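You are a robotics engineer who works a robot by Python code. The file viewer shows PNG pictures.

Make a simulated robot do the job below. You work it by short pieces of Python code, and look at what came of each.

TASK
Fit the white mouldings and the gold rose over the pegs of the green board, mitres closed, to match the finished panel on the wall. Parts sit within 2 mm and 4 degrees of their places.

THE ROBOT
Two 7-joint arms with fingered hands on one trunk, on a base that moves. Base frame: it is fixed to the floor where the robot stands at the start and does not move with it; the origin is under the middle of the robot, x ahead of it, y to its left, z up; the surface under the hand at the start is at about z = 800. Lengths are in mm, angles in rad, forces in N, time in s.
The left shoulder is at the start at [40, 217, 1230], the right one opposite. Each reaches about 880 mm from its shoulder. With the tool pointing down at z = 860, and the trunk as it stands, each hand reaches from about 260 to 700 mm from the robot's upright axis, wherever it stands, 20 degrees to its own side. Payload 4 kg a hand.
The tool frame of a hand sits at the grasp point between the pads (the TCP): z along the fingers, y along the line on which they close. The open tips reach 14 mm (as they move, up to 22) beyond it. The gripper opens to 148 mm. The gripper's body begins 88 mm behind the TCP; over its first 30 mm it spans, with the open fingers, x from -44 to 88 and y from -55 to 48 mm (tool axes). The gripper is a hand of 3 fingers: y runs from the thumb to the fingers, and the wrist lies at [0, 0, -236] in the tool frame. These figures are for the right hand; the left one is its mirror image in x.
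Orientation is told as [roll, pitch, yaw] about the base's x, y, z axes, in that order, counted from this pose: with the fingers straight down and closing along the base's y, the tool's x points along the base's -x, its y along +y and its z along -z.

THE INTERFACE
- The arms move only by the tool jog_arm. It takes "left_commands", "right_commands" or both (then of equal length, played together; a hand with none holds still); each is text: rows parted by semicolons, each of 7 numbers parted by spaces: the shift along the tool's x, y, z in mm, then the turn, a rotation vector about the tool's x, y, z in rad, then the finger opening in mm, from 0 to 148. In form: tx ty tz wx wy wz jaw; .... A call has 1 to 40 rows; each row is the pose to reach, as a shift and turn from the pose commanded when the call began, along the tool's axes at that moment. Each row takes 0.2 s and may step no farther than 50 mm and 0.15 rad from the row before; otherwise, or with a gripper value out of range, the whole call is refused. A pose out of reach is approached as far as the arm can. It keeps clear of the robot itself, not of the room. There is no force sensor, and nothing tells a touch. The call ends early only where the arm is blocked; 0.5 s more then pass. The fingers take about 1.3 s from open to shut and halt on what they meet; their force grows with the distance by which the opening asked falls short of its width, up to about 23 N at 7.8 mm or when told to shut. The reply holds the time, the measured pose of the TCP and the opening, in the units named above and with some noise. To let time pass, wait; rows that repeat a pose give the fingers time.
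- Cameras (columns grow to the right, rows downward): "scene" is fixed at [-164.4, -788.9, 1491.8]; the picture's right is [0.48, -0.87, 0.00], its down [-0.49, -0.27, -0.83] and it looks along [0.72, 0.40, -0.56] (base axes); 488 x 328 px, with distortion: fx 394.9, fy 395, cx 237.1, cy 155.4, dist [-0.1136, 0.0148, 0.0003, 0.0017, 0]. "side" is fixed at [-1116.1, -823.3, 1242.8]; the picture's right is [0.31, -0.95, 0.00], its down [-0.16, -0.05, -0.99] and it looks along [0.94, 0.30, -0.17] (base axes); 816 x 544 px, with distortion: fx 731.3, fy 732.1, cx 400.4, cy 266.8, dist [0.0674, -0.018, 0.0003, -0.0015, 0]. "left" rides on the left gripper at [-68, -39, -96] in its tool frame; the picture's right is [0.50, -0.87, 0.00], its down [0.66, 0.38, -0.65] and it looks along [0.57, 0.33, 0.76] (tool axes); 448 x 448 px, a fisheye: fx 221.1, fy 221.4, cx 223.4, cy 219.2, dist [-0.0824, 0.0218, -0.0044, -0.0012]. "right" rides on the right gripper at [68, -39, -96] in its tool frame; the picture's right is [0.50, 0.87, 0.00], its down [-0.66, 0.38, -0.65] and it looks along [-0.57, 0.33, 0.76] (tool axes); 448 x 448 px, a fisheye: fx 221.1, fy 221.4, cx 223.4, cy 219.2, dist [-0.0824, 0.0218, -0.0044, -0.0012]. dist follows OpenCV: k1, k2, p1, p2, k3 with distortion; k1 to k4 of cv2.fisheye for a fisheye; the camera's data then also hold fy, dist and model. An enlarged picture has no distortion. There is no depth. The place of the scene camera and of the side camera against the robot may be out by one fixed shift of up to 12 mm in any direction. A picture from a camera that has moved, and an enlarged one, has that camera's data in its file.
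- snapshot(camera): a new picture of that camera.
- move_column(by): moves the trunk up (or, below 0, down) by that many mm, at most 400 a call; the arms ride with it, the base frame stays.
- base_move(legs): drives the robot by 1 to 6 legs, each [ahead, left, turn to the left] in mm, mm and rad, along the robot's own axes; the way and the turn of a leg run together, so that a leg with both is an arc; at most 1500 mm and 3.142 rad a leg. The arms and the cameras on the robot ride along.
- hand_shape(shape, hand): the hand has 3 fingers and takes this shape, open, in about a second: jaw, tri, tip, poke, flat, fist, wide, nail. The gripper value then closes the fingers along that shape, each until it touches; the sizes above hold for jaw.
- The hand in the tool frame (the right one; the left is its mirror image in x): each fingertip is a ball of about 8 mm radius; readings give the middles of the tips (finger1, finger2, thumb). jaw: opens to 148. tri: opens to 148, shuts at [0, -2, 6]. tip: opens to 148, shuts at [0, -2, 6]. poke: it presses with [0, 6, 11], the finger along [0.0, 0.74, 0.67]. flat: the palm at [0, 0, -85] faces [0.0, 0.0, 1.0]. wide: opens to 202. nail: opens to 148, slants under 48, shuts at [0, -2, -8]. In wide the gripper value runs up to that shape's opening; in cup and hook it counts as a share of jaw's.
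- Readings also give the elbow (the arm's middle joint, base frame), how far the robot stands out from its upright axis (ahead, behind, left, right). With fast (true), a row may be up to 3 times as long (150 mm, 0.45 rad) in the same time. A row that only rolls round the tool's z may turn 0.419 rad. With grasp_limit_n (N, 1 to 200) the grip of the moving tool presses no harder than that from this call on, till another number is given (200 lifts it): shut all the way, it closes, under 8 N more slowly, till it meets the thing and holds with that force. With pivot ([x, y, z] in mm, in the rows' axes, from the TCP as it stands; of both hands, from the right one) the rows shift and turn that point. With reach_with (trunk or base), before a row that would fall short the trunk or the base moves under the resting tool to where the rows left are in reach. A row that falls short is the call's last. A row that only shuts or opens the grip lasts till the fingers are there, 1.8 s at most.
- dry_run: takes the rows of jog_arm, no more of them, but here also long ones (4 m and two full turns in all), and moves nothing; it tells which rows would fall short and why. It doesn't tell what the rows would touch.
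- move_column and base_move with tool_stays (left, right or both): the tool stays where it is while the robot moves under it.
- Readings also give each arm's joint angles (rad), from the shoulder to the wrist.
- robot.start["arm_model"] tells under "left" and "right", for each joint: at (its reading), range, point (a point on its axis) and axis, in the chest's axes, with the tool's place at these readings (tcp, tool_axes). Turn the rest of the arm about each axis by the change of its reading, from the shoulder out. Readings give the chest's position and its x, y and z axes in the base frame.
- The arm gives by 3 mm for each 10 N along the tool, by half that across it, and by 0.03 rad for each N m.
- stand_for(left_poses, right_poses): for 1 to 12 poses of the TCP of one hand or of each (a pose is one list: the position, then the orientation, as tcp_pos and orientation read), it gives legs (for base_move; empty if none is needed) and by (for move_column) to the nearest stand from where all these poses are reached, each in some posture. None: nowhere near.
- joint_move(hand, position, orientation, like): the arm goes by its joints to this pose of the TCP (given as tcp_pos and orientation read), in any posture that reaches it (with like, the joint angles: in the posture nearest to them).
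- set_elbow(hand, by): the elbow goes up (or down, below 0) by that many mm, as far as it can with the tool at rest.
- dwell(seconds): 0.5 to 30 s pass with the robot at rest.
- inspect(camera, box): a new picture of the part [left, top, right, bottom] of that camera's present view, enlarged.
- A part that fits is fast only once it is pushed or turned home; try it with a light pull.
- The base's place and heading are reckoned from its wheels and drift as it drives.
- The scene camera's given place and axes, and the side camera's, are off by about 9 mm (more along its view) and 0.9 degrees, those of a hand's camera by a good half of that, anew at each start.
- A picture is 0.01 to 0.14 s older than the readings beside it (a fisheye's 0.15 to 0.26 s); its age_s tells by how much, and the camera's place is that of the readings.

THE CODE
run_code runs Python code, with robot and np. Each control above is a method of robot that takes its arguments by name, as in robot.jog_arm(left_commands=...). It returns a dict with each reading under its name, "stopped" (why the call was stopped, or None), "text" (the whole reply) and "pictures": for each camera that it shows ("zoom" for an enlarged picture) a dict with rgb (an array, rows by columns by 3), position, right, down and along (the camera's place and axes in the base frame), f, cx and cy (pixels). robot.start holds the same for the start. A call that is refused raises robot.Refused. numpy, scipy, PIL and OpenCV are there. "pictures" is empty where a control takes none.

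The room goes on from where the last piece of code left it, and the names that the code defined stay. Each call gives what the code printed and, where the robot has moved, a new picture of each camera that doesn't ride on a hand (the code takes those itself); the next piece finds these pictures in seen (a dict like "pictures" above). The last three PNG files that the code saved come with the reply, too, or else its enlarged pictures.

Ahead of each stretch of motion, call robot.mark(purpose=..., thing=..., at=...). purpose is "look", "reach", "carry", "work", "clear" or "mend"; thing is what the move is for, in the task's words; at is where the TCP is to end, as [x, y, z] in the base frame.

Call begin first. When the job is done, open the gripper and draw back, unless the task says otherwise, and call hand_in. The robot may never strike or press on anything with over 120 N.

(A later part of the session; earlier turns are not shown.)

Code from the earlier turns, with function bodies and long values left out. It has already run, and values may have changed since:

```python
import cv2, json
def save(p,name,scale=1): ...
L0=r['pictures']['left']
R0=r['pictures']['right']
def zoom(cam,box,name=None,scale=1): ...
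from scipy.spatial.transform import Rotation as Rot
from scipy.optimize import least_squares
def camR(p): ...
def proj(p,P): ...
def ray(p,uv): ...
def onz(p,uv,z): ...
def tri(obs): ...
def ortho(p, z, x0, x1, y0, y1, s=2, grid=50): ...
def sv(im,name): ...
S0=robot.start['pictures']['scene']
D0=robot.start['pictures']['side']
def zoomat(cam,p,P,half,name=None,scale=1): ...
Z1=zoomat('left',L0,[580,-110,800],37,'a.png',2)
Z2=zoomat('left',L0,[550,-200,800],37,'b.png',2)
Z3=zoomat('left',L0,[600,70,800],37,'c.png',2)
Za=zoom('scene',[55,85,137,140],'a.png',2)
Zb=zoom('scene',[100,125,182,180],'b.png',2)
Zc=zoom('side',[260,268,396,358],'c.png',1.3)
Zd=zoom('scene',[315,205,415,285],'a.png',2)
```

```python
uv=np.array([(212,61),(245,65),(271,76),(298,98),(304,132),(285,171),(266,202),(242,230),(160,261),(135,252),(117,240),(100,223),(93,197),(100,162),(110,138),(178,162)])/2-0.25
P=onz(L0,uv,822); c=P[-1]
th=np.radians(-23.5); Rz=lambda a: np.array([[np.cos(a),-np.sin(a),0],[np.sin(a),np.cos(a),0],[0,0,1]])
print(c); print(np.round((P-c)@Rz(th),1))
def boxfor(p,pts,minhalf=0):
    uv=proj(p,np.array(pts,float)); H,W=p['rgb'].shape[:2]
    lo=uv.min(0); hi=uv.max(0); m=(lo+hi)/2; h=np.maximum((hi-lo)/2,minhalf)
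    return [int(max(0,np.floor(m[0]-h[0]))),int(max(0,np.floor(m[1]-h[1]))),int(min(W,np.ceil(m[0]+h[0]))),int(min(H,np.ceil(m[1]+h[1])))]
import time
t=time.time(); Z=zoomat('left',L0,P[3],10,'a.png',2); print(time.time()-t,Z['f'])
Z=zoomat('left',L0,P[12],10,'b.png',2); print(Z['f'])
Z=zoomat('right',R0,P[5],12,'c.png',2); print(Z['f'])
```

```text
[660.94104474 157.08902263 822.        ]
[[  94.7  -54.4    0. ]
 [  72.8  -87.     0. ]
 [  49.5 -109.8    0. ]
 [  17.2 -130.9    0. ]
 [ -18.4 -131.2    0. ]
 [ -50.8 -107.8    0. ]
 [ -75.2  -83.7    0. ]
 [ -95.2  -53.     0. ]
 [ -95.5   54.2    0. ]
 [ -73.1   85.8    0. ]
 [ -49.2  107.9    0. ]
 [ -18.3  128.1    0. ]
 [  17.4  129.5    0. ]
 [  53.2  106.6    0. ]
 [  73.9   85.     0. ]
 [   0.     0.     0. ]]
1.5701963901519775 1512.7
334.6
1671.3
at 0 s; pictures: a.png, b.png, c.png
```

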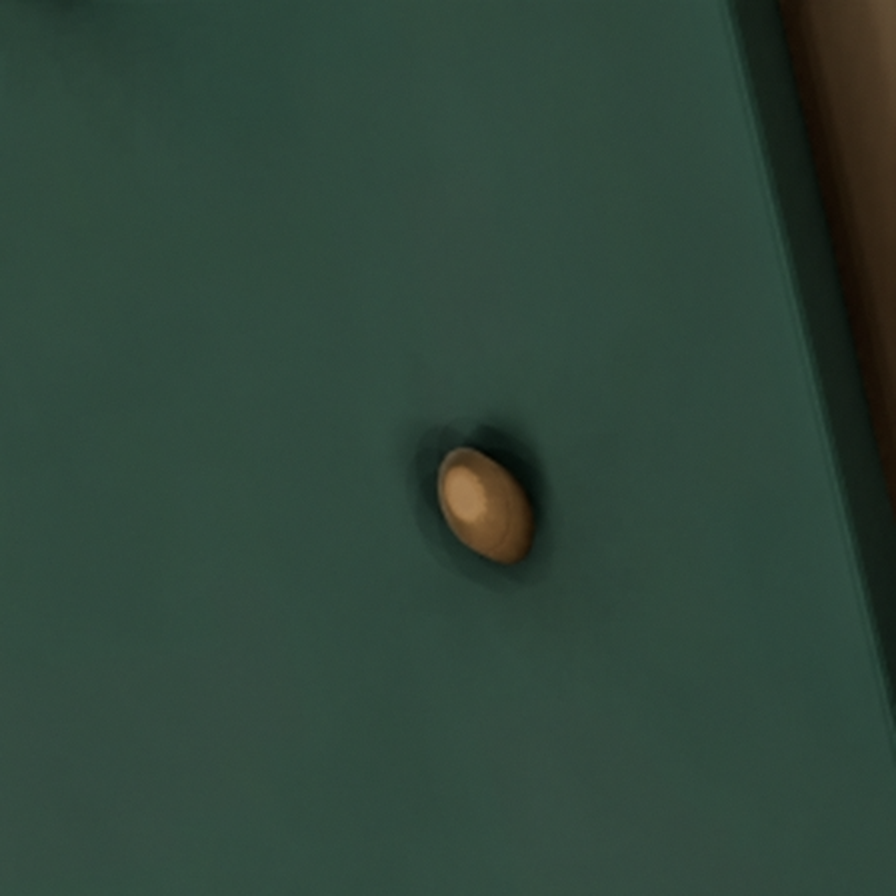

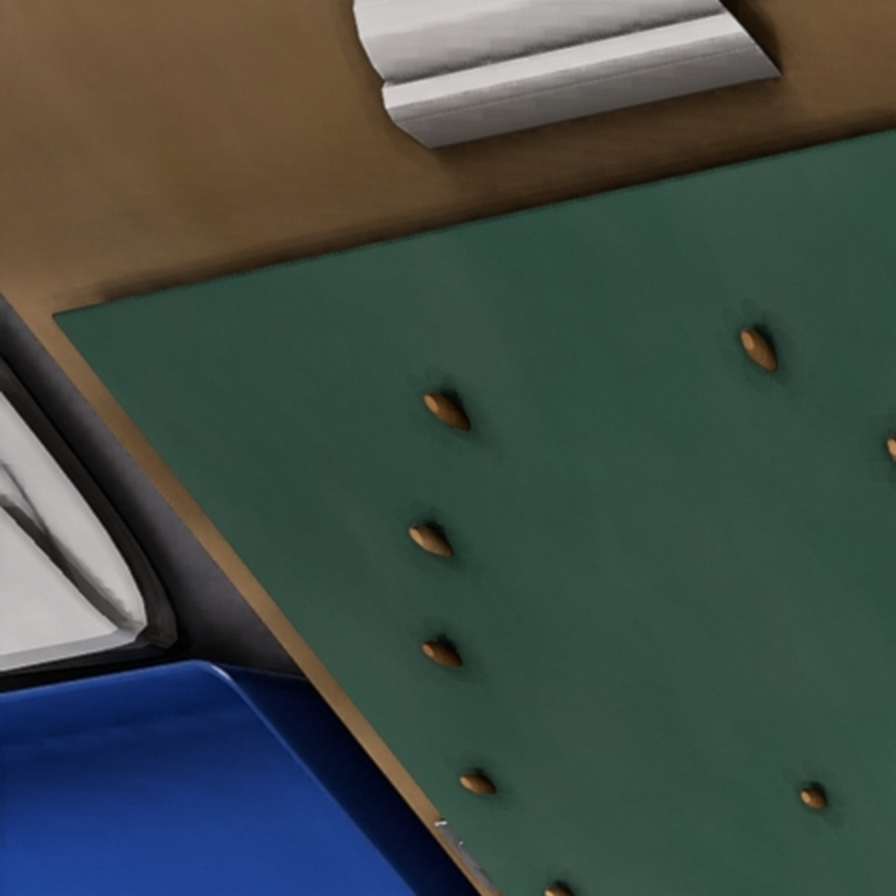

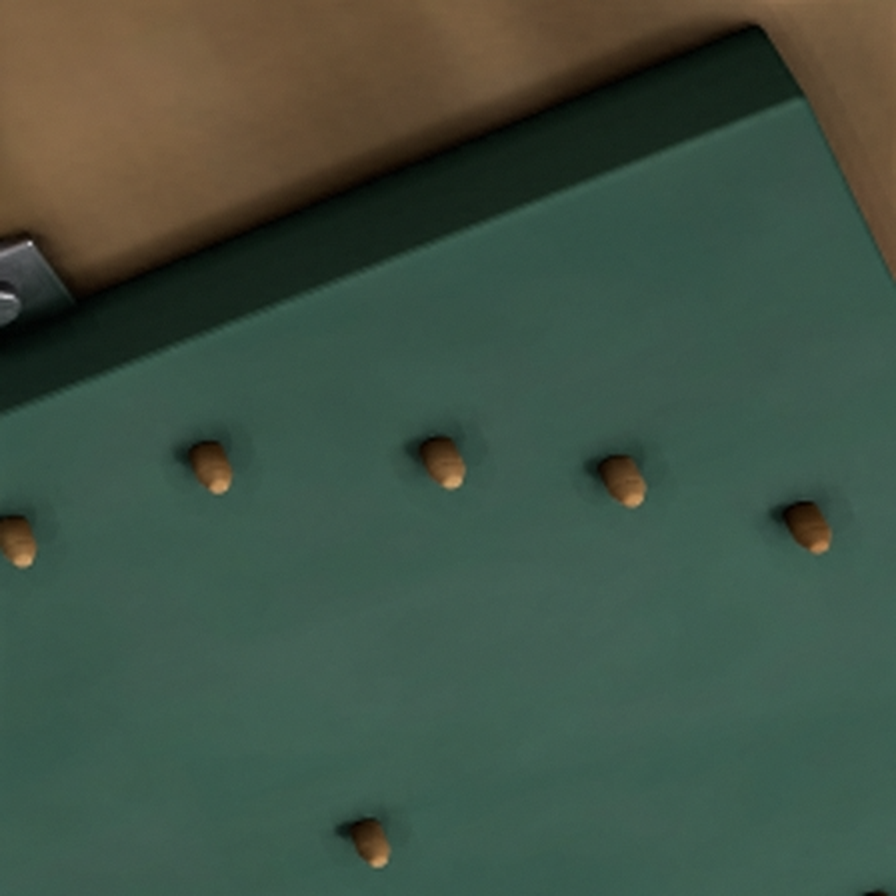

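```python
from scipy import ndimage as ndi
# board frame: x = into the table, y = to the left, z up, origin centre of top face
def pegs_of(g):
    a1,b1,a2,b2,a3,b3,a4,b4=g
    q=[(a1,b1),(a2,b2),(a3,b3),(a4,b4)]
    out=[(a,-b) for a,b in q]+[(-a,-b) for a,b in q[::-1]]+[(-a,b) for a,b in q]+[(a,b) for a,b in q[::-1]]+[(0,0)]
    return np.array([(a,b,0.) for a,b in out])
G=np.array([95,54,74,85.5,50.5,108,18,130.])
ang=np.linspace(0,2*np.pi,24,endpoint=False)
def ring(r,z): return np.stack([r*np.cos(ang),r*np.sin(ang),np.full_like(ang,z)],-1)
PEG=np.vstack([ring(3,0),ring(3,5),ring(1.5,8)])
def T(R=np.eye(3),t=(0,0,0)):
    M=np.eye(4); M[:3,:3]=R; M[:3,3]=t; return M
def ap(M,P): return np.asarray(P,float)@M[:3,:3].T+M[:3,3]
inv=np.linalg.inv
def Tv(v): return T(Rot.from_rotvec(v[3:6]).as_matrix(),v[:3])
def vT(M): return np.r_[M[:3,3],Rot.from_matrix(M[:3,:3]).as_rotvec()]
def camT(p): return T(camR(p).T,p['position'])
def withT(p,M):
    q=dict(p); q['position']=M[:3,3]; q['right'],q['down'],q['along']=M[:3,0],M[:3,1],M[:3,2]; return q
def hullc(uv):
    h=cv2.convexHull(uv.astype(np.float32)); m=cv2.moments(h); return np.array([m['m10']/m['m00'],m['m01']/m['m00']]),m['m00']
def pegblobs(Z):
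    im=cv2.GaussianBlur(Z['rgb'].astype(np.float32),(0,0),0.7)
    k=(im[...,0]-im[...,1])/(im[...,0]+im[...,1]+6)
    m=k>-0.02
    lab,n=ndi.label(m); out=[]
    for i,sl in enumerate(ndi.find_objects(lab)):
        mm=lab[sl]==i+1; a=mm.sum()
        if a<12 or sl[0].start==0 or sl[1].start==0 or sl[0].stop==m.shape[0] or sl[1].stop==m.shape[1]: continue
        if np.median(k[sl][mm])<0.08: continue
        yy,xx=np.nonzero(mm); out.append((xx.mean()+sl[1].start,yy.mean()+sl[0].start,a))
    return np.array(out).reshape(-1,3)
def tiles(cam,p,pts,half,minb=0):
    # cover the points with few enlarged pictures
    uv=proj(p,pts); H,W=p['rgb'].shape[:2]; left=[i for i in range(len(pts)) if 3<uv[i,0]<W-3 and 3<uv[i,1]<H-3]; out=[]
    while left:
        i=left[0]; grp=[i]
        for j in sorted(left[1:],key=lambda j:np.linalg.norm(uv[j]-uv[i])):
            g=uv[grp+[j]]
            if (g.max(0)-g.min(0)<=np.array([2*half,2*half*H/W])-12).all(): grp.append(j)
        b=boxfor(p,pts[grp],0); b=[max(0,b[0]-6),max(0,b[1]-6),min(W,b[2]+6),min(H,b[3]+6)]
        out.append(zoom(cam,b)); left=[j for j in left if j not in grp]
    return out
B0=T(Rz(th),[661,157,816])
pg=ap(B0,pegs_of(G))+[0,0,4]
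TL={'left':tiles('left',L0,pg,22),'right':tiles('right',R0,pg,25)}
TL['scene']=[Za,Zb,zoom('scene',[90,80,172,135])]; TL['side']=[Zc]
def mosaic(ims,w=3,sz=448):
    ims=[cv2.resize(i,(sz,int(i.shape[0]*sz/i.shape[1]))) for i in ims]; h=max(i.shape[0] for i in ims)
    M=np.zeros((h*((len(ims)+w-1)//w),sz*min(w,len(ims)),3),np.uint8)
    for k,i in enumerate(ims): M[(k//w)*h:(k//w)*h+i.shape[0],(k%w)*sz:(k%w+1)*sz]=i
    return M
ims=[]
for cam,zs in TL.items():
    for Z in zs:
        im=Z['rgb'].copy()
        for x,y,a in pegblobs(Z): cv2.circle(im,(int(x),int(y)),3,(255,0,255),-1)
        for i,q in enumerate(proj(Z,pg)):
            if abs(q).max()<3000: cv2.putText(im,str(i),(int(q[0]),int(q[1])),0,.6,(255,255,0),2)
        ims.append(im)
sv(mosaic(ims,4,400),'a.png'); print([(c,[z['f'] for z in zs]) for c,zs in TL.items()])
```

```text
[('left', [284.5, 1218.6, 1166.0, 704.7, 338.3, 341.7]), ('right', [1529.3, 1602.5]), ('scene', [2217.1, 2289.4, 2264.8]), ('side', [4402.0])]
at 0 s; pictures: a.png
```

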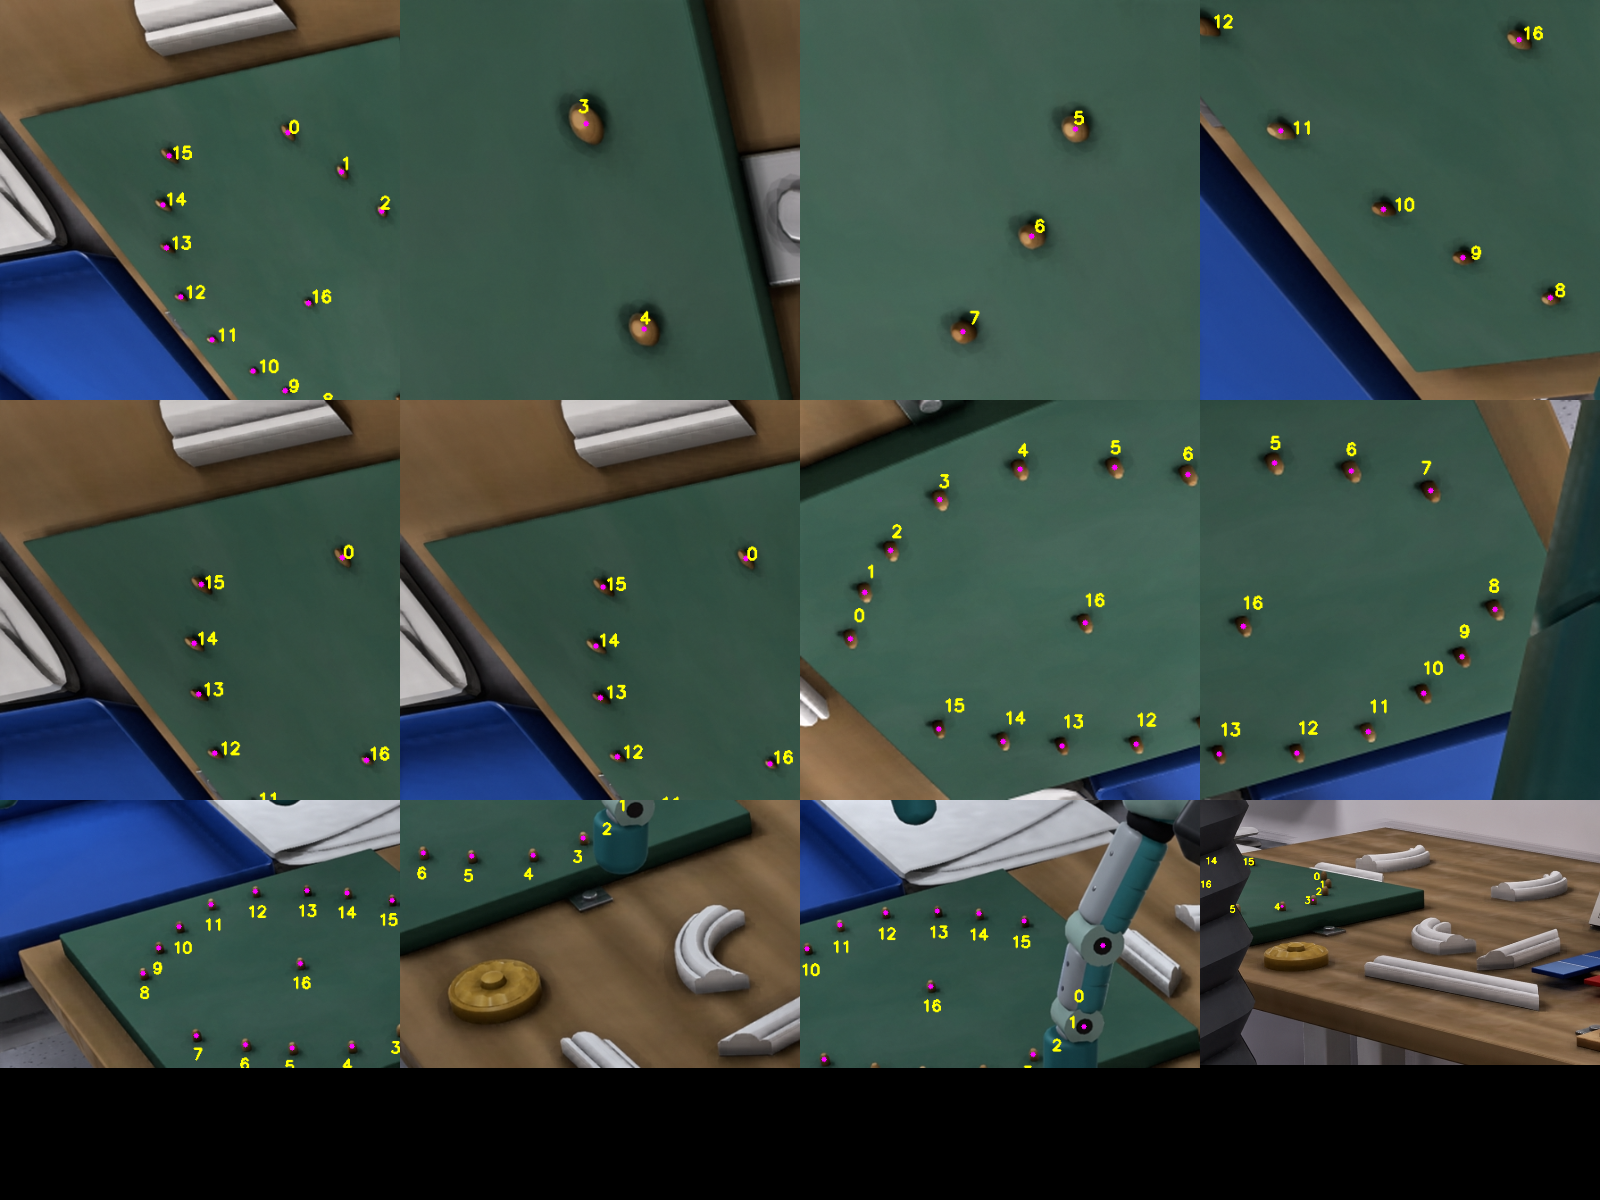

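```python
def assoc(Z,pred,tol):
    bl=pegblobs(Z); out=[]
    for i,q in enumerate(pred):
        if len(bl)==0: break
        d=np.linalg.norm(bl[:,:2]-q,axis=1); j=d.argmin()
        if d[j]<tol: out.append((i,bl[j]))
    return out
off={'left':(0,0),'right':(-2,22),'scene':(4,-27),'side':(18,5)}
OB=[]
for cam,zs in TL.items():
    for Z in zs:
        pr=proj(Z,pg)+off[cam]
        if cam=='side': pr=proj(Z,pg); print(np.round(pr[:6]),np.round(pegblobs(Z))); continue
        for i,b in assoc(Z,pr,{'left':25,'right':18,'scene':14}[cam]): OB.append((cam,Z,i,b))
OB=[o for o in OB if not(o[0]=='scene' and o[2] in(0,1,2))]
def pegpred(Z,Bm,pt): return hullc(proj(Z,ap(Bm,PEG+pt)))
cams=['left','right','scene','side']
def res(x,show=False):
    g=x[:8]; Bm=T(Rz(x[11]),x[8:11]); pp=pegs_of(g); r=[]
    for cam,Z,i,b in OB:
        d=x[12+6*cams.index(cam):][:6]
        Zq=withT(Z,camT(Z)@Tv(d)); c,a=pegpred(Zq,Bm,pp[i]); r+=list((c-b[:2])/0.4)
        if show: print(cam,i,np.round(c-b[:2],2),round(a/b[2],2))
    for k,cam in enumerate(cams):
        d=x[12+6*k:][:6]; s=(3,0.005) if k<2 else (9,0.009)
        r+=list(d[:3]/s[0])+list(d[3:]/s[1])
    return np.array(r)
x0=np.r_[G,661,157,816,th,np.zeros(24)]
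sol=least_squares(res,x0,diff_step=None,x_scale=np.r_[np.ones(11),.01,np.tile([1,1,1,.002,.002,.002],4)],jac=lambda x:np.array([(res(x+e)-res(x-e))/(2*e.max()) for e in np.diag(np.r_[np.ones(11)*.05,1e-4,np.tile([.05,.05,.05,1e-4,1e-4,1e-4],4)])]).T,loss='soft_l1')
np.set_printoptions(suppress=True,precision=3,linewidth=150)
print(sol.x[:12],np.degrees(sol.x[11])); print(sol.x[12:].reshape(4,6)); res(sol.x,True);
```

```text
[[233. 162.]
 [243. 178.]
 [237. 193.]
 [214. 212.]
 [151. 225.]
 [ 61. 230.]] [[231. 204. 231.]
 [168. 217. 234.]]
Traceback (most recent call last):
  File "code9", line 30, in <module>
    sol=least_squares(res,x0,diff_step=None,x_scale=np.r_[np.ones(11),.01,np.tile([1,1,1,.002,.002,.002],4)],jac=lambda x:np.array([(res(x+e)-res(x-e))/(2*e.max()) for e in np.diag(np.r_[np.ones(11)*.05,1e-4,np.tile([.05,.05,.05,1e-4,1e-4,1e-4],4)])]).T,loss='soft_l1')
  File "code9", line 23, in res
    Zq=withT(Z,camT(Z)@Tv(d)); c,a=pegpred(Zq,Bm,pp[i]); r+=list((c-b[:2])/0.4)
                                   ~~~~~~~^^^^^^^^^^^^^
  File "code9", line 17, in pegpred
    def pegpred(Z,Bm,pt): return hullc(proj(Z,ap(Bm,PEG+pt)))
                                 ~~~~~^^^^^^^^^^^^^^^^^^^^^^^
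  File "code8", line 24, in hullc
    h=cv2.convexHull(uv.astype(np.float32)); m=cv2.moments(h); return np.array([m['m10']/m['m00'],m['m01']/m['m00']]),m['m00']
                                                                                ~~~~~~~~^~~~~~~~~
ZeroDivisionError: float division by zero
at 0 s; pictures: none, as the robot has not moved
```

```python
np.set_printoptions(suppress=True,precision=3,linewidth=150)
def hullc(uv):
    m0=uv.mean(0); idx=cv2.convexHull((uv-m0).astype(np.float32),returnPoints=False)[:,0]; h=uv[idx]-m0
    x,y=h[:,0],h[:,1]; x2,y2=np.roll(x,-1),np.roll(y,-1); cr=x*y2-x2*y; A=cr.sum()/2
    if abs(A)<1e-9: return m0,0
    return m0+np.array([((x+x2)*cr).sum(),((y+y2)*cr).sum()])/(6*A),abs(A)
def GN(f,x0,steps,iters=8,hub=None,plain=2):
    x=np.array(x0,float); steps=np.asarray(steps,float)
    for it in range(iters):
        r=f(x); J=np.array([(f(x+e)-r) for e in np.diag(steps)]).T
        w=np.ones_like(r)
        if hub and it>=plain: w=np.sqrt(1/(1+(r/hub)**2))
        Jw=J*w[:,None]; H=Jw.T@Jw
        dx=np.linalg.solve(H+1e-9*np.eye(len(x)),-Jw.T@(r*w)); x+=dx*steps
        if abs(dx).max()<0.05 and it>=plain: break
    return x,np.sqrt(np.diag(np.linalg.inv(H+1e-9*np.eye(len(x)))))*steps,f(x)
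OB+= [('side',Zc,3,np.array([231,204,231.])),('side',Zc,4,np.array([168,217,234.]))]
bl=pegblobs(Zc); OB[-2]=('side',Zc,3,bl[0]); OB[-1]=('side',Zc,4,bl[1])
st=np.r_[np.ones(11)*.05,1e-4,np.tile([.05,.05,.05,1e-4,1e-4,1e-4],4)]
x,sd,r=GN(res,x0,st,hub=3)
print(x[:12],np.degrees(x[11])); print(sd[:12]); print(x[12:].reshape(4,6)); res(x,True); X0=x
```

```text
[ 98.23   55.2    75.403  88.57   51.411 112.609  18.023 135.424 667.453 164.97  817.978  -0.422] -24.202189723713456
[0.664 0.387 0.511 0.613 0.349 0.777 0.123 0.93  3.248 3.681 3.47  0.003]
[[-1.106  5.754 -5.01   0.006 -0.005 -0.002]
 [-1.849 -3.591  2.341 -0.001  0.005  0.003]
 [-3.943 17.458 16.701  0.003 -0.007  0.004]
 [-2.382  0.148 -1.344 -0.001 -0.004  0.001]]
left 0 [ 0.04 -0.07] 0.92
left 1 [0.38 0.09] 0.89
left 2 [0.64 0.2 ] 0.9
left 9 [0.36 0.  ] 1.06
left 10 [0.51 0.13] 1.08
left 11 [0.22 0.14] 0.99
left 12 [0.32 0.04] 1.0
left 13 [0.26 0.18] 0.98
left 14 [0.01 0.02] 0.94
left 15 [-0.03 -0.08] 0.95
left 16 [0.33 0.04] 0.96
left 3 [-0.04 -0.1 ] 0.96
left 4 [0.01 0.25] 0.96
left 5 [-0.07  0.05] 0.95
left 6 [-0.17 -0.  ] 0.95
left 7 [-0.1  -0.28] 0.95
left 8 [0.14 0.11] 1.02
left 9 [-0.05  0.08] 1.01
left 10 [-0.17  0.06] 1.02
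left 11 [-0.58 -0.09] 0.98
left 16 [-0.19 -0.11] 0.95
left 0 [-0.05 -0.26] 0.91
left 12 [0.11 0.03] 0.95
left 13 [ 0.03 -0.03] 0.98
left 14 [-0.32 -0.19] 0.95
left 15 [-0.03  0.07] 0.96
left 16 [0.31 0.01] 0.92
left 0 [-0.05 -0.15] 0.92
left 12 [0.23 0.15] 0.96
left 13 [0.22 0.09] 0.97
left 14 [-0.05 -0.02] 0.94
left 15 [-0.22  0.08] 0.94
left 16 [ 0.24 -0.07] 0.95
right 0 [0.19 0.04] 1.0
right 1 [0.13 0.05] 1.01
right 2 [-0.01  0.04] 1.02
right 3 [0.17 0.05] 1.0
right 4 [-0.13  0.06] 1.0
right 5 [-0.36 -0.15] 1.02
right 6 [-0.57 -0.13] 0.99
right 12 [-0.48 -0.42] 1.04
right 13 [-0.39 -0.57] 1.04
right 14 [-0.24 -0.44] 1.05
right 15 [ 0.07 -0.02] 1.03
right 16 [-0.32 -0.24] 1.03
right 5 [0.32 0.01] 1.0
right 6 [ 0.18 -0.04] 0.99
right 7 [-0.02 -0.13] 1.01
right 8 [0.04 0.03] 1.02
right 9 [0.11 0.04] 1.05
right 10 [0.14 0.14] 1.06
right 11 [0.21 0.33] 1.03
right 12 [0.28 0.36] 1.05
right 13 [0.09 0.38] 1.05
right 16 [0.3  0.47] 1.02
scene 4 [0.03 0.06] 1.07
scene 5 [0.04 0.11] 1.08
scene 6 [0.12 0.01] 1.05
scene 7 [ 0.14 -0.12] 1.1
scene 8 [0.01 0.  ] 1.1
scene 9 [-0.02  0.1 ] 1.16
scene 10 [-0.01 -0.09] 1.14
scene 11 [-0.14 -0.15] 1.09
scene 12 [ 0.02 -0.11] 1.14
scene 13 [ 0.09 -0.03] 1.19
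scene 14 [ 0.05 -0.18] 1.13
scene 15 [-0.01 -0.13] 1.17
scene 16 [ 0.08 -0.18] 1.09
scene 3 [-0.18 -0.12] 1.01
scene 4 [-0.05  0.1 ] 1.06
scene 5 [-0.08  0.17] 1.09
scene 6 [ 0.11 -0.01] 1.07
scene 3 [-0.18 -0.01] 1.05
scene 7 [ 0.09 -0.07] 1.09
scene 10 [-0.07  0.02] 1.15
scene 11 [-0.05  0.07] 1.11
scene 12 [-0.08  0.06] 1.17
scene 13 [0.03 0.14] 1.18
scene 14 [0.04 0.17] 1.07
scene 15 [0.02 0.16] 1.18
scene 16 [0.   0.01] 1.13
side 3 [0.06 0.  ] 1.01
side 4 [-0.06 -0.  ] 1.03
at 0 s; pictures: none, as the robot has not moved
```

```python
DL={c:X0[12+6*k:][:6].copy() for k,c in enumerate(cams)}
def cor(Z,cam): return withT(Z,camT(Z)@Tv(DL[cam]))
Zp=zoom('side',[600,338,630,358],'a.png',1.3)
Zq=zoom('side',[335,305,377,333],'b.png',1.3)
Zr=zoom('scene',[366,262,393,280],'c.png',2)
print(Zp['f'],Zq['f'],Zr['f'])
```

```text
11452.2 11452.2 5542.7
at 0 s; pictures: a.png, b.png, c.png
```

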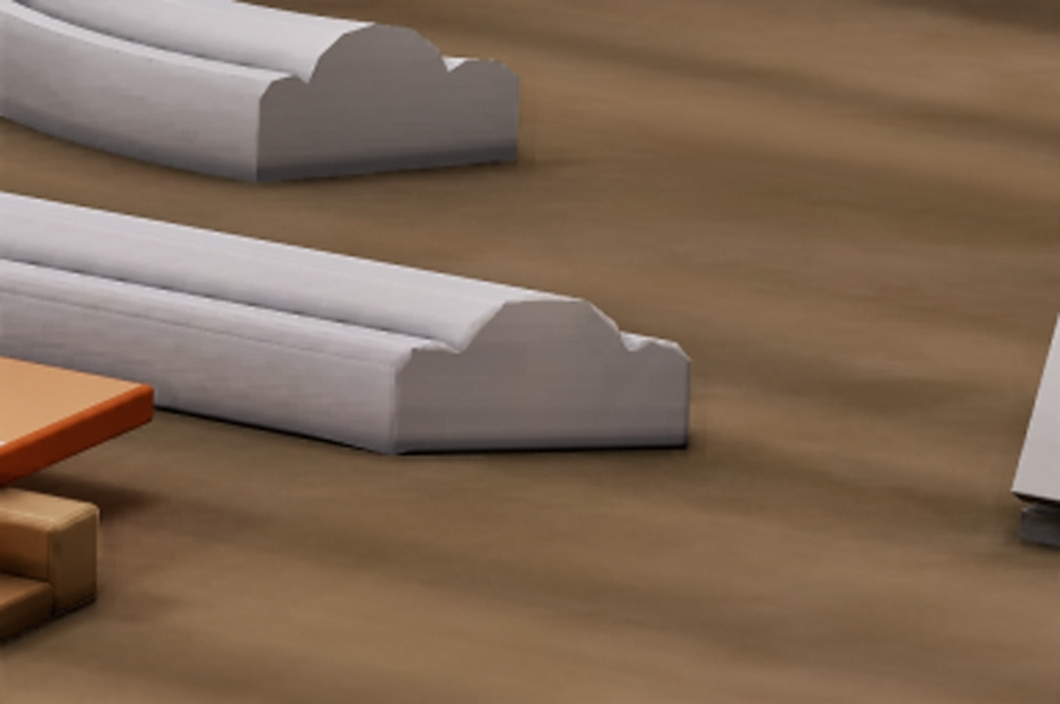

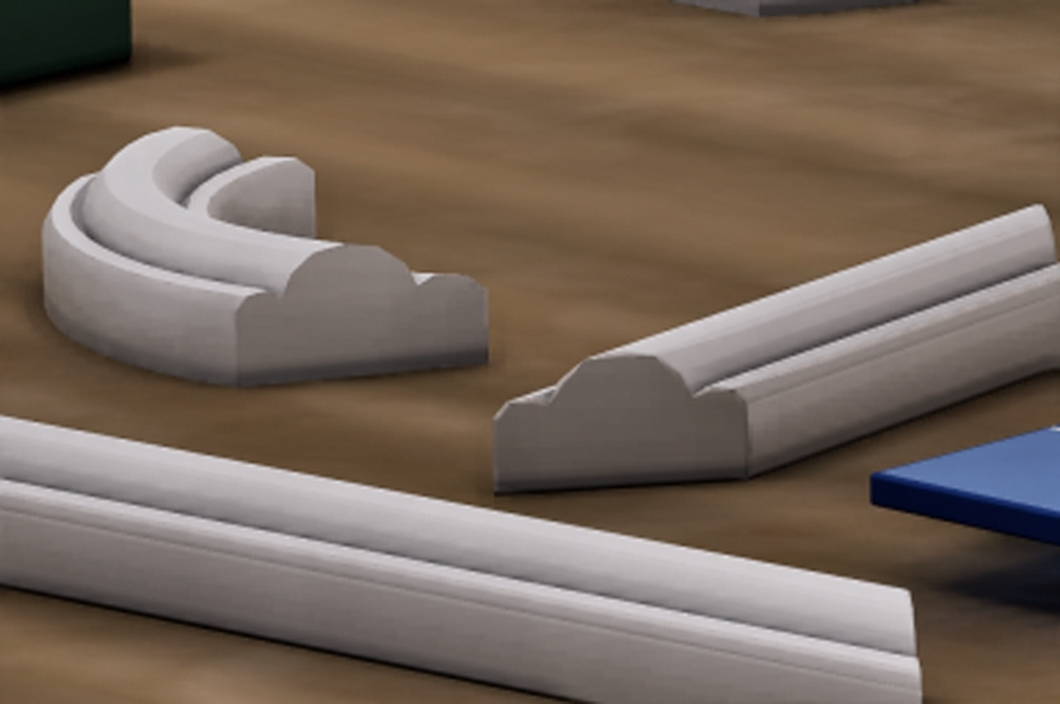

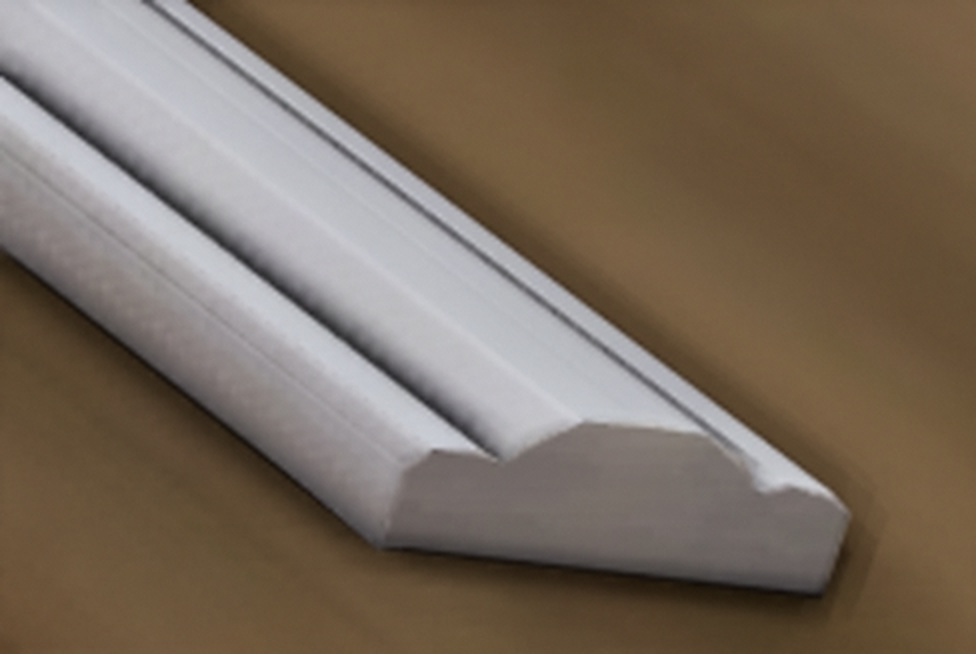

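```python
# part frame: origin on the underside midway between the two holes' line / centre line, x points outward (away from the rose), y along, z up
SH=dict(w=11.,hw=9.5,hb=11.3,ht=16.3,Ll=83.3,Ls=46.1,ms=1.0,R=52.,ya=36.8,ma=0.0,rr=26.,hr=9.5)
def profile(S,kind):
    w=S['w']; hw,hb,ht=S['hw'],S['hb'],S['ht']
    half=[(1,0),(1,hw),(.89,hb),(.72,hb+.1),(.57,hb-.4),(.46,ht-2.4),(.25,ht-.1),(0.05,ht+(0.25 if kind=='arc' else 0))]
    return np.array([(u*w,h) for u,h in half]+[(-u*w,h) for u,h in half[::-1]])
NJ=13
def verts(kind,S):
    if kind=='rose':
        a=np.linspace(0,2*np.pi,49); pr=np.array([(S['rr'],0),(S['rr'],S['hr']),(S['rr']-5,S['hr']+.1),(S['rr']-8,14.),(0.1,14.),(0.1,0)])
        return np.stack([pr[:,:1]*np.cos(a),pr[:,:1]*np.sin(a),pr[:,1:]+0*a],-1)
    pr=profile(S,kind); t=np.linspace(-1,1,NJ)[None]; s=pr[:,:1]; h=pr[:,1:]+0*t
    if kind in('long','short'):
        L=S['Ll'] if kind=='long' else S['Ls']
        return np.stack([s+0*t,(L+S['ms']*s)*t,h],-1)
    R=S['R']; r=R-s   # arc centre at x=+R
    ph=np.arcsin(S['ya']/R); x0=R-R*np.cos(ph); m=S['ma']
    # mitre plane through (x0,ya), direction (cos m, sin m)
    nx,ny=-np.sin(m),np.cos(m); d=nx*(x0-R)+ny*S['ya']
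    e=np.arcsin(d/r)-m
    return np.stack([R-r*np.cos(e*t),r*np.sin(e*t),h],-1)
def silpts(Z,M,kind,S,step=2.0):
    V=verts(kind,S); n,m,_=V.shape; Wd=ap(M,V); uv=proj(Z,Wd); H,W=Z['rgb'].shape[:2]; o=np.asarray(Z['position'])
    if uv.min()<-9000 or abs(uv).max()>2e4: return None
    mask=np.zeros((H*2,W*2),np.uint8); q=np.round((uv*2+.5)*16).astype(np.int32)
    for i in range(n):
        i2=(i+1)%n
        for j in range(m-1): cv2.fillConvexPoly(mask,np.array([q[i,j],q[i2,j],q[i2,j+1],q[i,j+1]]),1,8,4)
    if kind!='rose':
        for j in(0,m-1): cv2.fillPoly(mask,[q[:,j]],1,8,4)
    A=Wd[:,:-1]; N=np.cross(Wd[:,1:]-A,np.roll(Wd,-1,0)[:,:-1]-A); F=((A-o)*N).sum(-1)>0
    E=[]
    for i in range(n):
        for j in range(m-1):
            if F[i,j]!=F[i-1,j]: E.append((i*m+j,i*m+j+1))
    if kind!='rose':
        sg=np.sign((N[0,m//2]*(Wd[0,m//2]-Wd[-1,m//2])).sum())
        for j,jf,jn in((0,0,1),(m-1,m-2,m-2)):
            ne=np.cross(Wd[1,j]-Wd[0,j],Wd[-1,j]-Wd[0,j]); ne*=np.sign(ne@(Wd[0,j]-Wd[0,jn]))*sg
            Fe=((Wd[0,j]-o)@ne)>0
            for i in range(n):
                if F[i,jf]!=Fe: E.append((i*m+j,((i+1)%n)*m+j))
    Wf=Wd.reshape(-1,3); I=[];Jx=[];Tt=[]
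    for a,b in E:
        L=np.linalg.norm(Wf[a]-Wf[b]); k=max(1,int(round(L/step)))
        if L<0.9: continue
        for t in (np.arange(k)+.5)/k: I.append(a);Jx.append(b);Tt.append(t)
    I=np.array(I);Jx=np.array(Jx);Tt=np.array(Tt)[:,None]
    p=proj(Z,Wf[I]*(1-Tt)+Wf[Jx]*Tt); d=proj(Z,Wf[I]*(1-Tt-.01)+Wf[Jx]*(Tt+.01))-p; d/=np.linalg.norm(d,axis=1,keepdims=True)+1e-12
    nn=np.stack([d[:,1],-d[:,0]],-1)
    def mk(q): return ndi.map_coordinates(mask,[q[:,1]*2+.5,q[:,0]*2+.5],order=0,cval=0)
    ip,im_=mk(p+1.5*nn),mk(p-1.5*nn); nn[ip>0]*=-1
    ok=(ip!=im_)&(p[:,0]>4)&(p[:,1]>4)&(p[:,0]<W-5)&(p[:,1]<H-5)&(mk(p+4*nn)==0)
    return dict(I=I[ok],J=Jx[ok],t=Tt[ok],p=p[ok],n=nn[ok])
def feat(Z,kind):
    key='_f'+('r' if kind=='rose' else 'w')
    if key not in Z:
        im=Z['rgb'].astype(np.float32)
        Z[key]=(im[...,0]*.5+im[...,1]*.5-1.3*im[...,2]) if kind=='rose' else im.min(-1)
    return Z[key]
def findedges(Z,sp,kind,rng,thr=4):
    f=feat(Z,kind); s=np.arange(-rng-2,rng+2.01,.25); q=sp['p'][:,None]+s[None,:,None]*sp['n'][:,None]
    tn=np.stack([-sp['n'][:,1],sp['n'][:,0]],-1)[:,None]
    v=sum(ndi.map_coordinates(f,[(q+k*tn)[...,1],(q+k*tn)[...,0]],order=1,mode='nearest') for k in(-1,0,1))/3
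    g=-ndi.gaussian_filter1d(v,3,axis=1,order=1)*4
    if kind!='rose':
        im=Z['rgb'].astype(np.float32)
        def sat(q):
            c=np.stack([ndi.map_coordinates(im[...,k],[q[...,1],q[...,0]],order=1,mode='nearest') for k in range(3)],-1); return (c.max(-1)-c.min(-1))/(c.max(-1)+8),c.max(-1)
        si,bi=sat(q-2.5*sp['n'][:,None]); so,bo=sat(q+3*sp['n'][:,None])
        g=g*(si<0.25)*((so>0.22)|(bo<45))*(bi>45)
    g[:,:8]=0; g[:,-8:]=0; k=g.argmax(1); ar=np.arange(len(k)); k=np.clip(k,1,len(s)-2)
    a,b,c=g[ar,k-1],g[ar,k],g[ar,k+1]; ok=(b>thr)&(a>0)&(c>0); dd=np.where(ok,(a-c)/(2*(a-2*b+c)-1e-9),0)
    e=sp['p']+(s[k]+.25*dd)[:,None]*sp['n']
    return dict(I=sp['I'][ok],J=sp['J'][ok],t=sp['t'][ok],e=e[ok],n=sp['n'][ok],N=len(ok))
def eres(Z,M,kind,S,ed,V=None):
    Vf=(verts(kind,S) if V is None else V).reshape(-1,3); p=proj(Z,ap(M,Vf[ed['I']]*(1-ed['t'])+Vf[ed['J']]*ed['t']))
    return ((p-ed['e'])*ed['n']).sum(1)
def draw(Z,items,sc=2,S=None):
    im=cv2.resize(Z['rgb'],None,fx=sc,fy=sc,interpolation=cv2.INTER_CUBIC)
    for M,kind in items:
        sp=silpts(Z,M,kind,S or SH,1.0)
        if sp is None: continue
        for q in sp['p']: cv2.circle(im,tuple(np.round(((q+.5)*sc-.5)*16).astype(int)),14,(255,0,0),-1,cv2.LINE_AA,4)
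    return im
def P2(x,y,yaw,z): return T(Rz(yaw),[x,y,z])
ZT=X0[10]-18
sv(ortho(cor(L0,'left'),ZT+10,380,700,-320,60,3,50),'a.png')
sv(ortho(cor(R0,'right'),ZT+10,700,1000,-200,220,3,50),'b.png')
sv(ortho(cor(Zd,'scene'),ZT+8,380,680,-880,-580,3,50),'c.png')
```

```text
at 0 s; pictures: a.png, b.png, c.png
```

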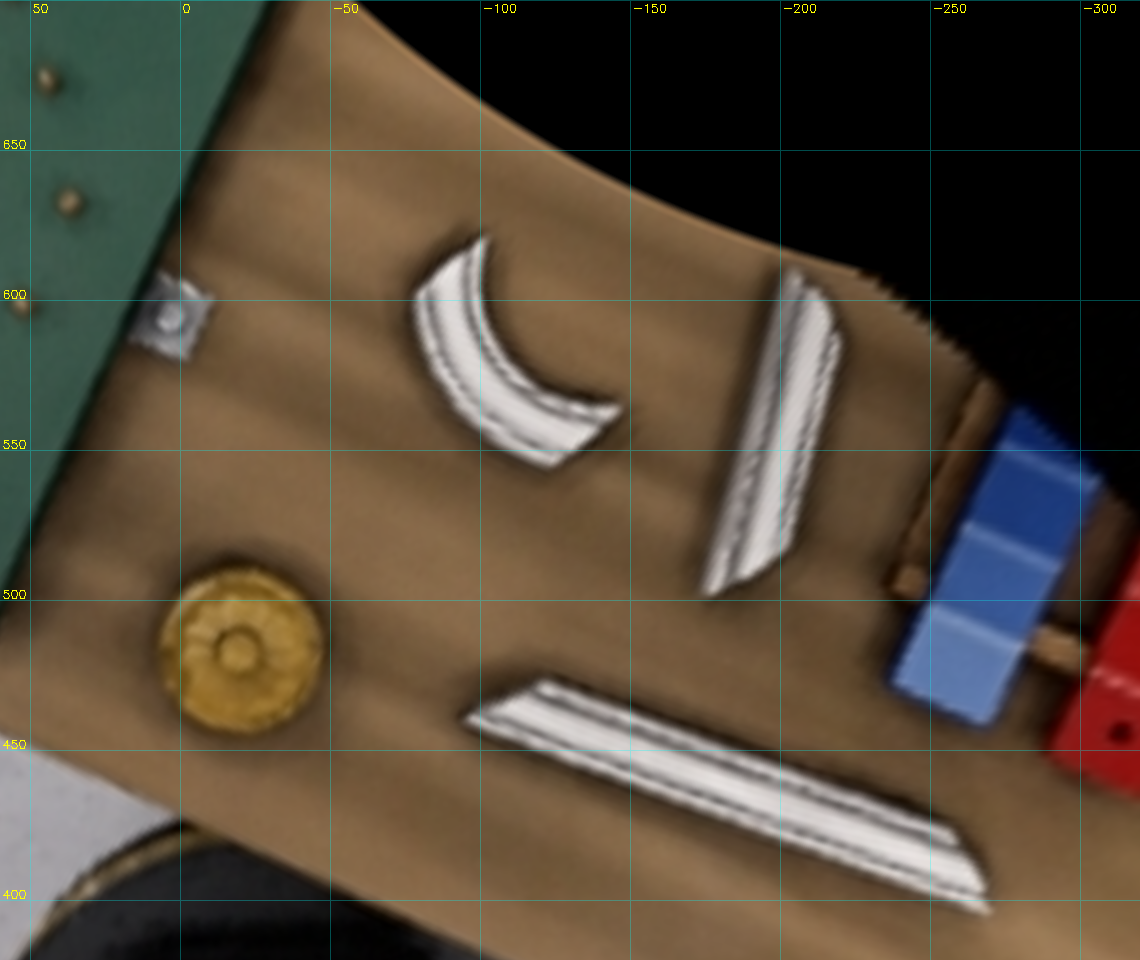

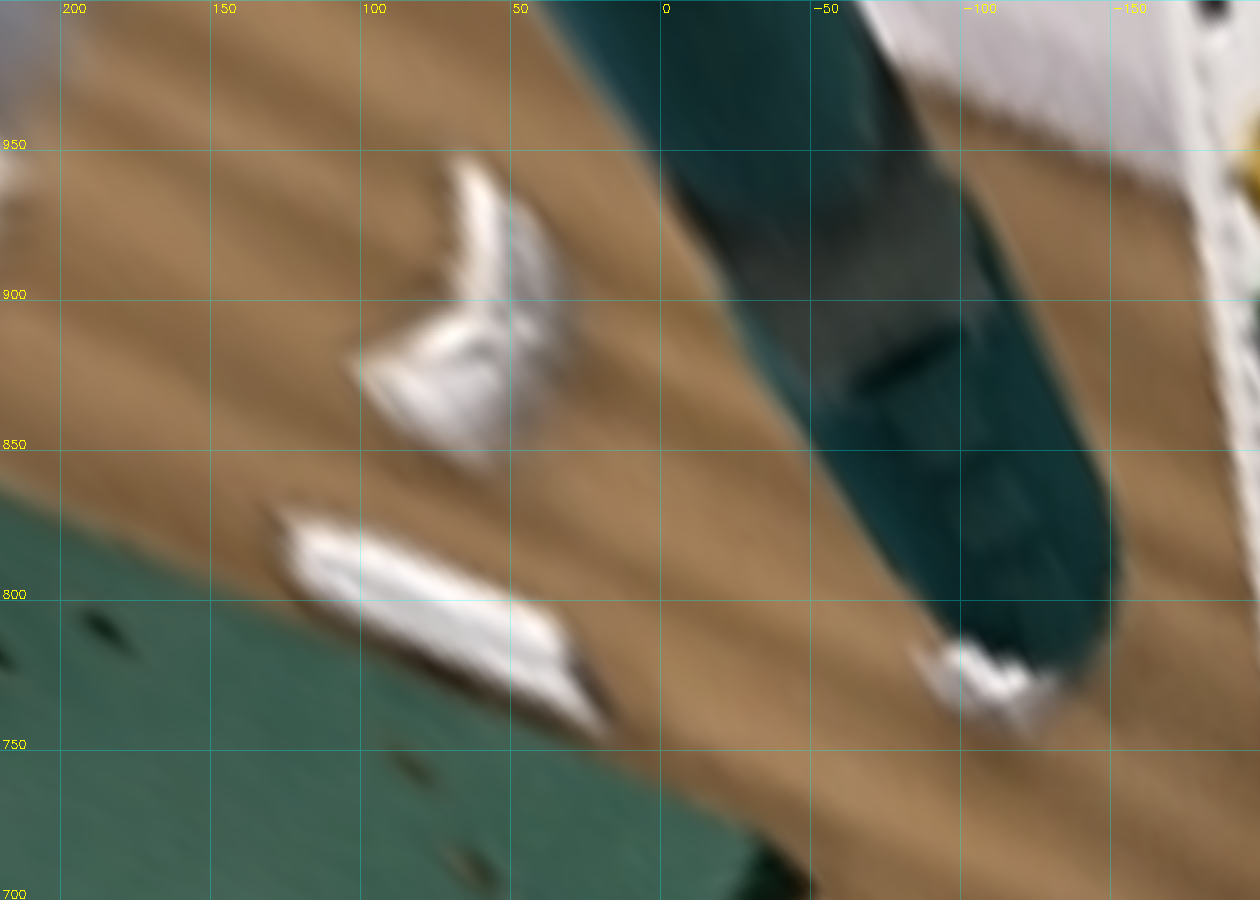

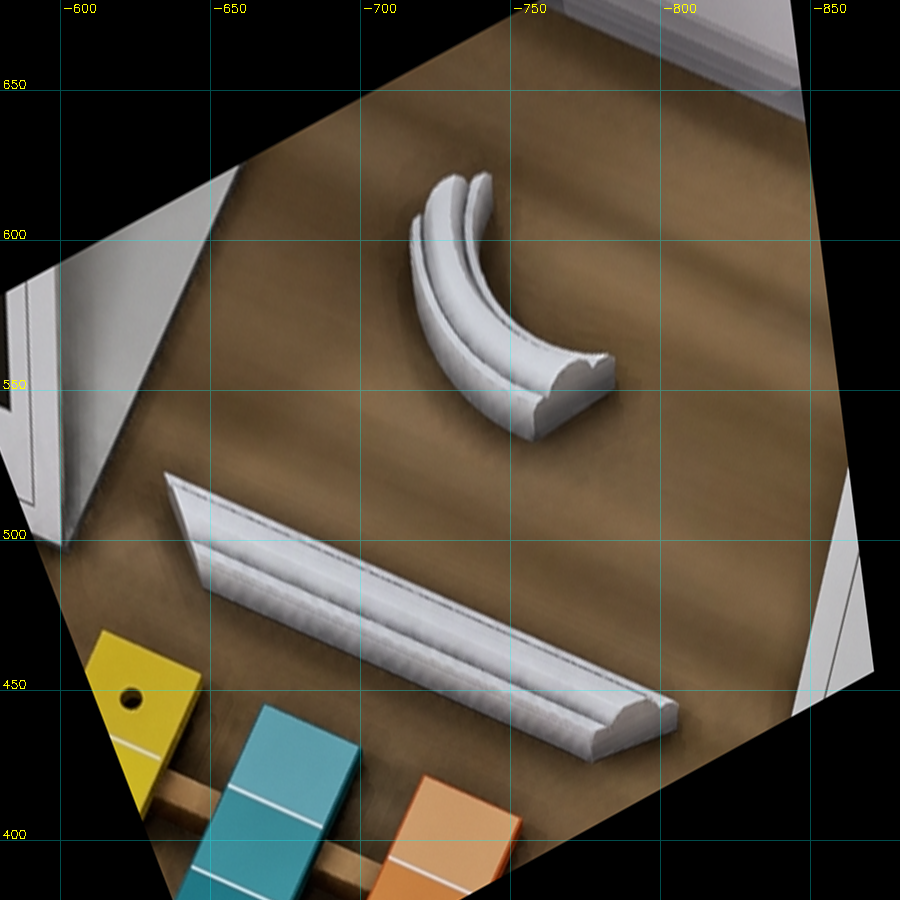

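```python
dg=np.radians
PARTS={'arcA':['arc',568.3,-102.3,dg(-52.7)],'shortA':['short',553,-199,dg(75.5)],'longA':['long',438,-186.6,dg(160)],'rose':['rose',483,-20,0],
'shortB':['short',797,70,dg(152)],'arcB':['arc',893,52,dg(63)],'arcC':['arc',790,-133,dg(63)],'longB':['long',473.8,-724.8,dg(-24)],'arcD':['arc',571,-738,dg(-55.6)]}
def PM(n): k,x,y,a=PARTS[n]; return P2(x,y,a,ZT)
FULL={'left':L0,'right':R0,'scene':S0,'side':D0}
PV=[]
for cam,names in {'left':['arcA','shortA','longA','rose'],'right':['arcA','shortA','longA','rose','shortB','arcB','longB','arcD'],'scene':list(PARTS),'side':['arcA','shortA','longA','rose','arcB','arcC','arcD']}.items():
    for n in names:
        p=cor(FULL[cam],cam); b=boxfor(p,ap(PM(n),verts(PARTS[n][0],SH)).reshape(-1,3),8); H,W=p['rgb'].shape[:2]
        b=[max(0,b[0]-5),max(0,b[1]-5),min(W,b[2]+5),min(H,b[3]+5)]
        PV.append((cam,n,zoom(cam,b)))
sv(mosaic([draw(cor(Z,c),[(PM(n),PARTS[n][0])],1) for c,n,Z in PV],6,300),'a.png')
```

```text
Traceback (most recent call last):
  File "code13", line 13, in <module>
    sv(mosaic([draw(cor(Z,c),[(PM(n),PARTS[n][0])],1) for c,n,Z in PV],6,300),'a.png')
               ~~~~^^^^^^^^^^^^^^^^^^^^^^^^^^^^^^^^^^
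  File "code12", line 83, in draw
    sp=silpts(Z,M,kind,S or SH,1.0)
  File "code12", line 31, in silpts
    for j in(0,m-1): cv2.fillPoly(mask,[q[:,j]],1,8,4)
                     ~~~~~~~~~~~~^^^^^^^^^^^^^^^^^^^^^
cv2.error: OpenCV(4.12.0) /io/opencv/modules/imgproc/src/drawing.cpp:2426: error: (-215:Assertion failed) p.checkVector(2, CV_32S) > 0 in function 'fillPoly'
at 0 s; pictures: 057_zoom.png, 058_zoom.png, 059_zoom.png
```

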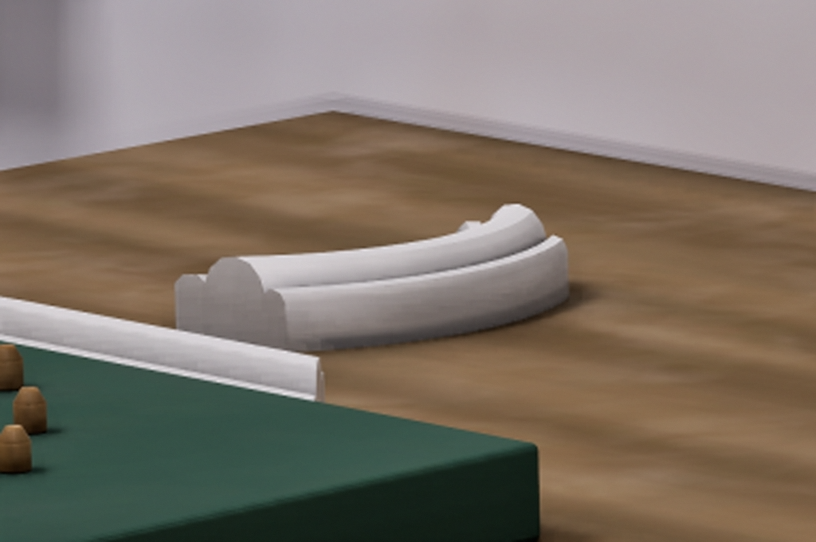

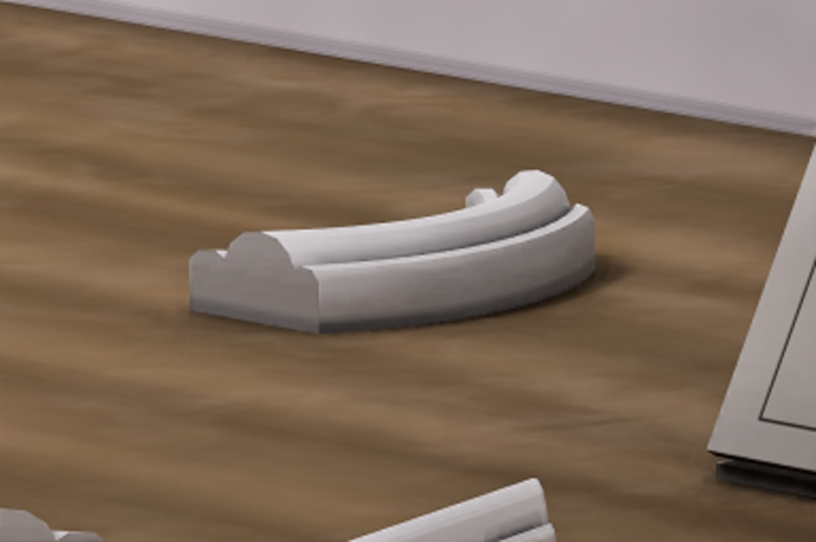

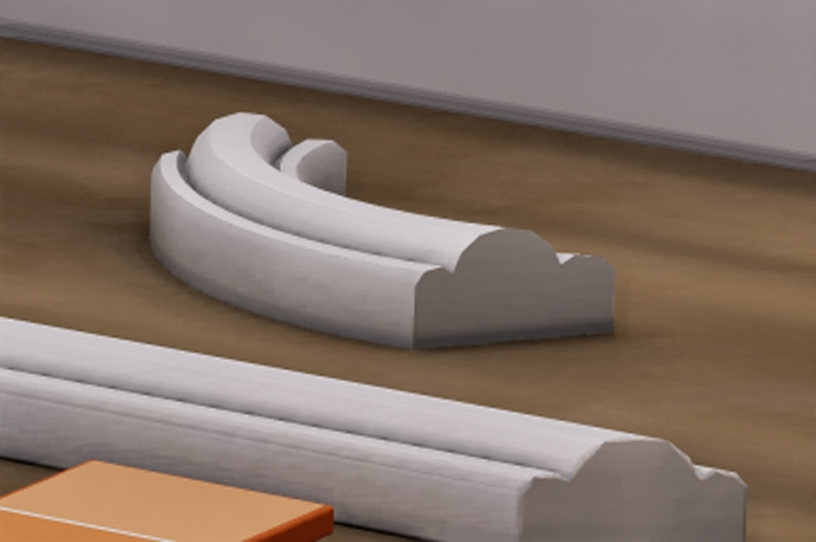

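```python
_fp=cv2.fillPoly
def silpts(Z,M,kind,S,step=2.0):
    V=verts(kind,S); n,m,_=V.shape; Wd=ap(M,V); uv=proj(Z,Wd); H,W=Z['rgb'].shape[:2]; o=np.asarray(Z['position'])
    if uv.min()<-9000 or abs(uv).max()>2e4: return None
    mask=np.zeros((H*2,W*2),np.uint8); q=np.round((uv*2+.5)*16).astype(np.int32)
    for i in range(n):
        i2=(i+1)%n
        for j in range(m-1): cv2.fillConvexPoly(mask,np.array([q[i,j],q[i2,j],q[i2,j+1],q[i,j+1]]),1,8,4)
    if kind!='rose':
        for j in(0,m-1): cv2.fillPoly(mask,[np.ascontiguousarray(q[:,j])],1,8,4)
    A=Wd[:,:-1]; N=np.cross(Wd[:,1:]-A,np.roll(Wd,-1,0)[:,:-1]-A); F=((A-o)*N).sum(-1)>0
    E=[]
    for i in range(n):
        for j in range(m-1):
            if F[i,j]!=F[i-1,j]: E.append((i*m+j,i*m+j+1))
    if kind!='rose':
        sg=np.sign((N[0,m//2]*(Wd[0,m//2]-Wd[-1,m//2])).sum())
        for j,jf,jn in((0,0,1),(m-1,m-2,m-2)):
            ne=np.cross(Wd[1,j]-Wd[0,j],Wd[-1,j]-Wd[0,j]); ne*=np.sign(ne@(Wd[0,j]-Wd[0,jn]))*sg
            Fe=((Wd[0,j]-o)@ne)>0
            for i in range(n):
                if F[i,jf]!=Fe: E.append((i*m+j,((i+1)%n)*m+j))
    Wf=Wd.reshape(-1,3); I=[];Jx=[];Tt=[]
    for a,b in E:
        L=np.linalg.norm(Wf[a]-Wf[b]); k=max(1,int(round(L/step)))
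        if L<0.9: continue
        for t in (np.arange(k)+.5)/k: I.append(a);Jx.append(b);Tt.append(t)
    I=np.array(I);Jx=np.array(Jx);Tt=np.array(Tt)[:,None]
    p=proj(Z,Wf[I]*(1-Tt)+Wf[Jx]*Tt); d=proj(Z,Wf[I]*(1-Tt-.01)+Wf[Jx]*(Tt+.01))-p; d/=np.linalg.norm(d,axis=1,keepdims=True)+1e-12
    nn=np.stack([d[:,1],-d[:,0]],-1)
    def mk(q): return ndi.map_coordinates(mask,[q[:,1]*2+.5,q[:,0]*2+.5],order=0,cval=0)
    ip,im_=mk(p+1.5*nn),mk(p-1.5*nn); nn[ip>0]*=-1
    ok=(ip!=im_)&(p[:,0]>4)&(p[:,1]>4)&(p[:,0]<W-5)&(p[:,1]<H-5)&(mk(p+4*nn)==0)
    return dict(I=I[ok],J=Jx[ok],t=Tt[ok],p=p[ok],n=nn[ok])
sv(mosaic([draw(cor(Z,c),[(PM(n),PARTS[n][0])],1) for c,n,Z in PV],6,300),'a.png')
```

```text
at 0 s; pictures: a.png
```

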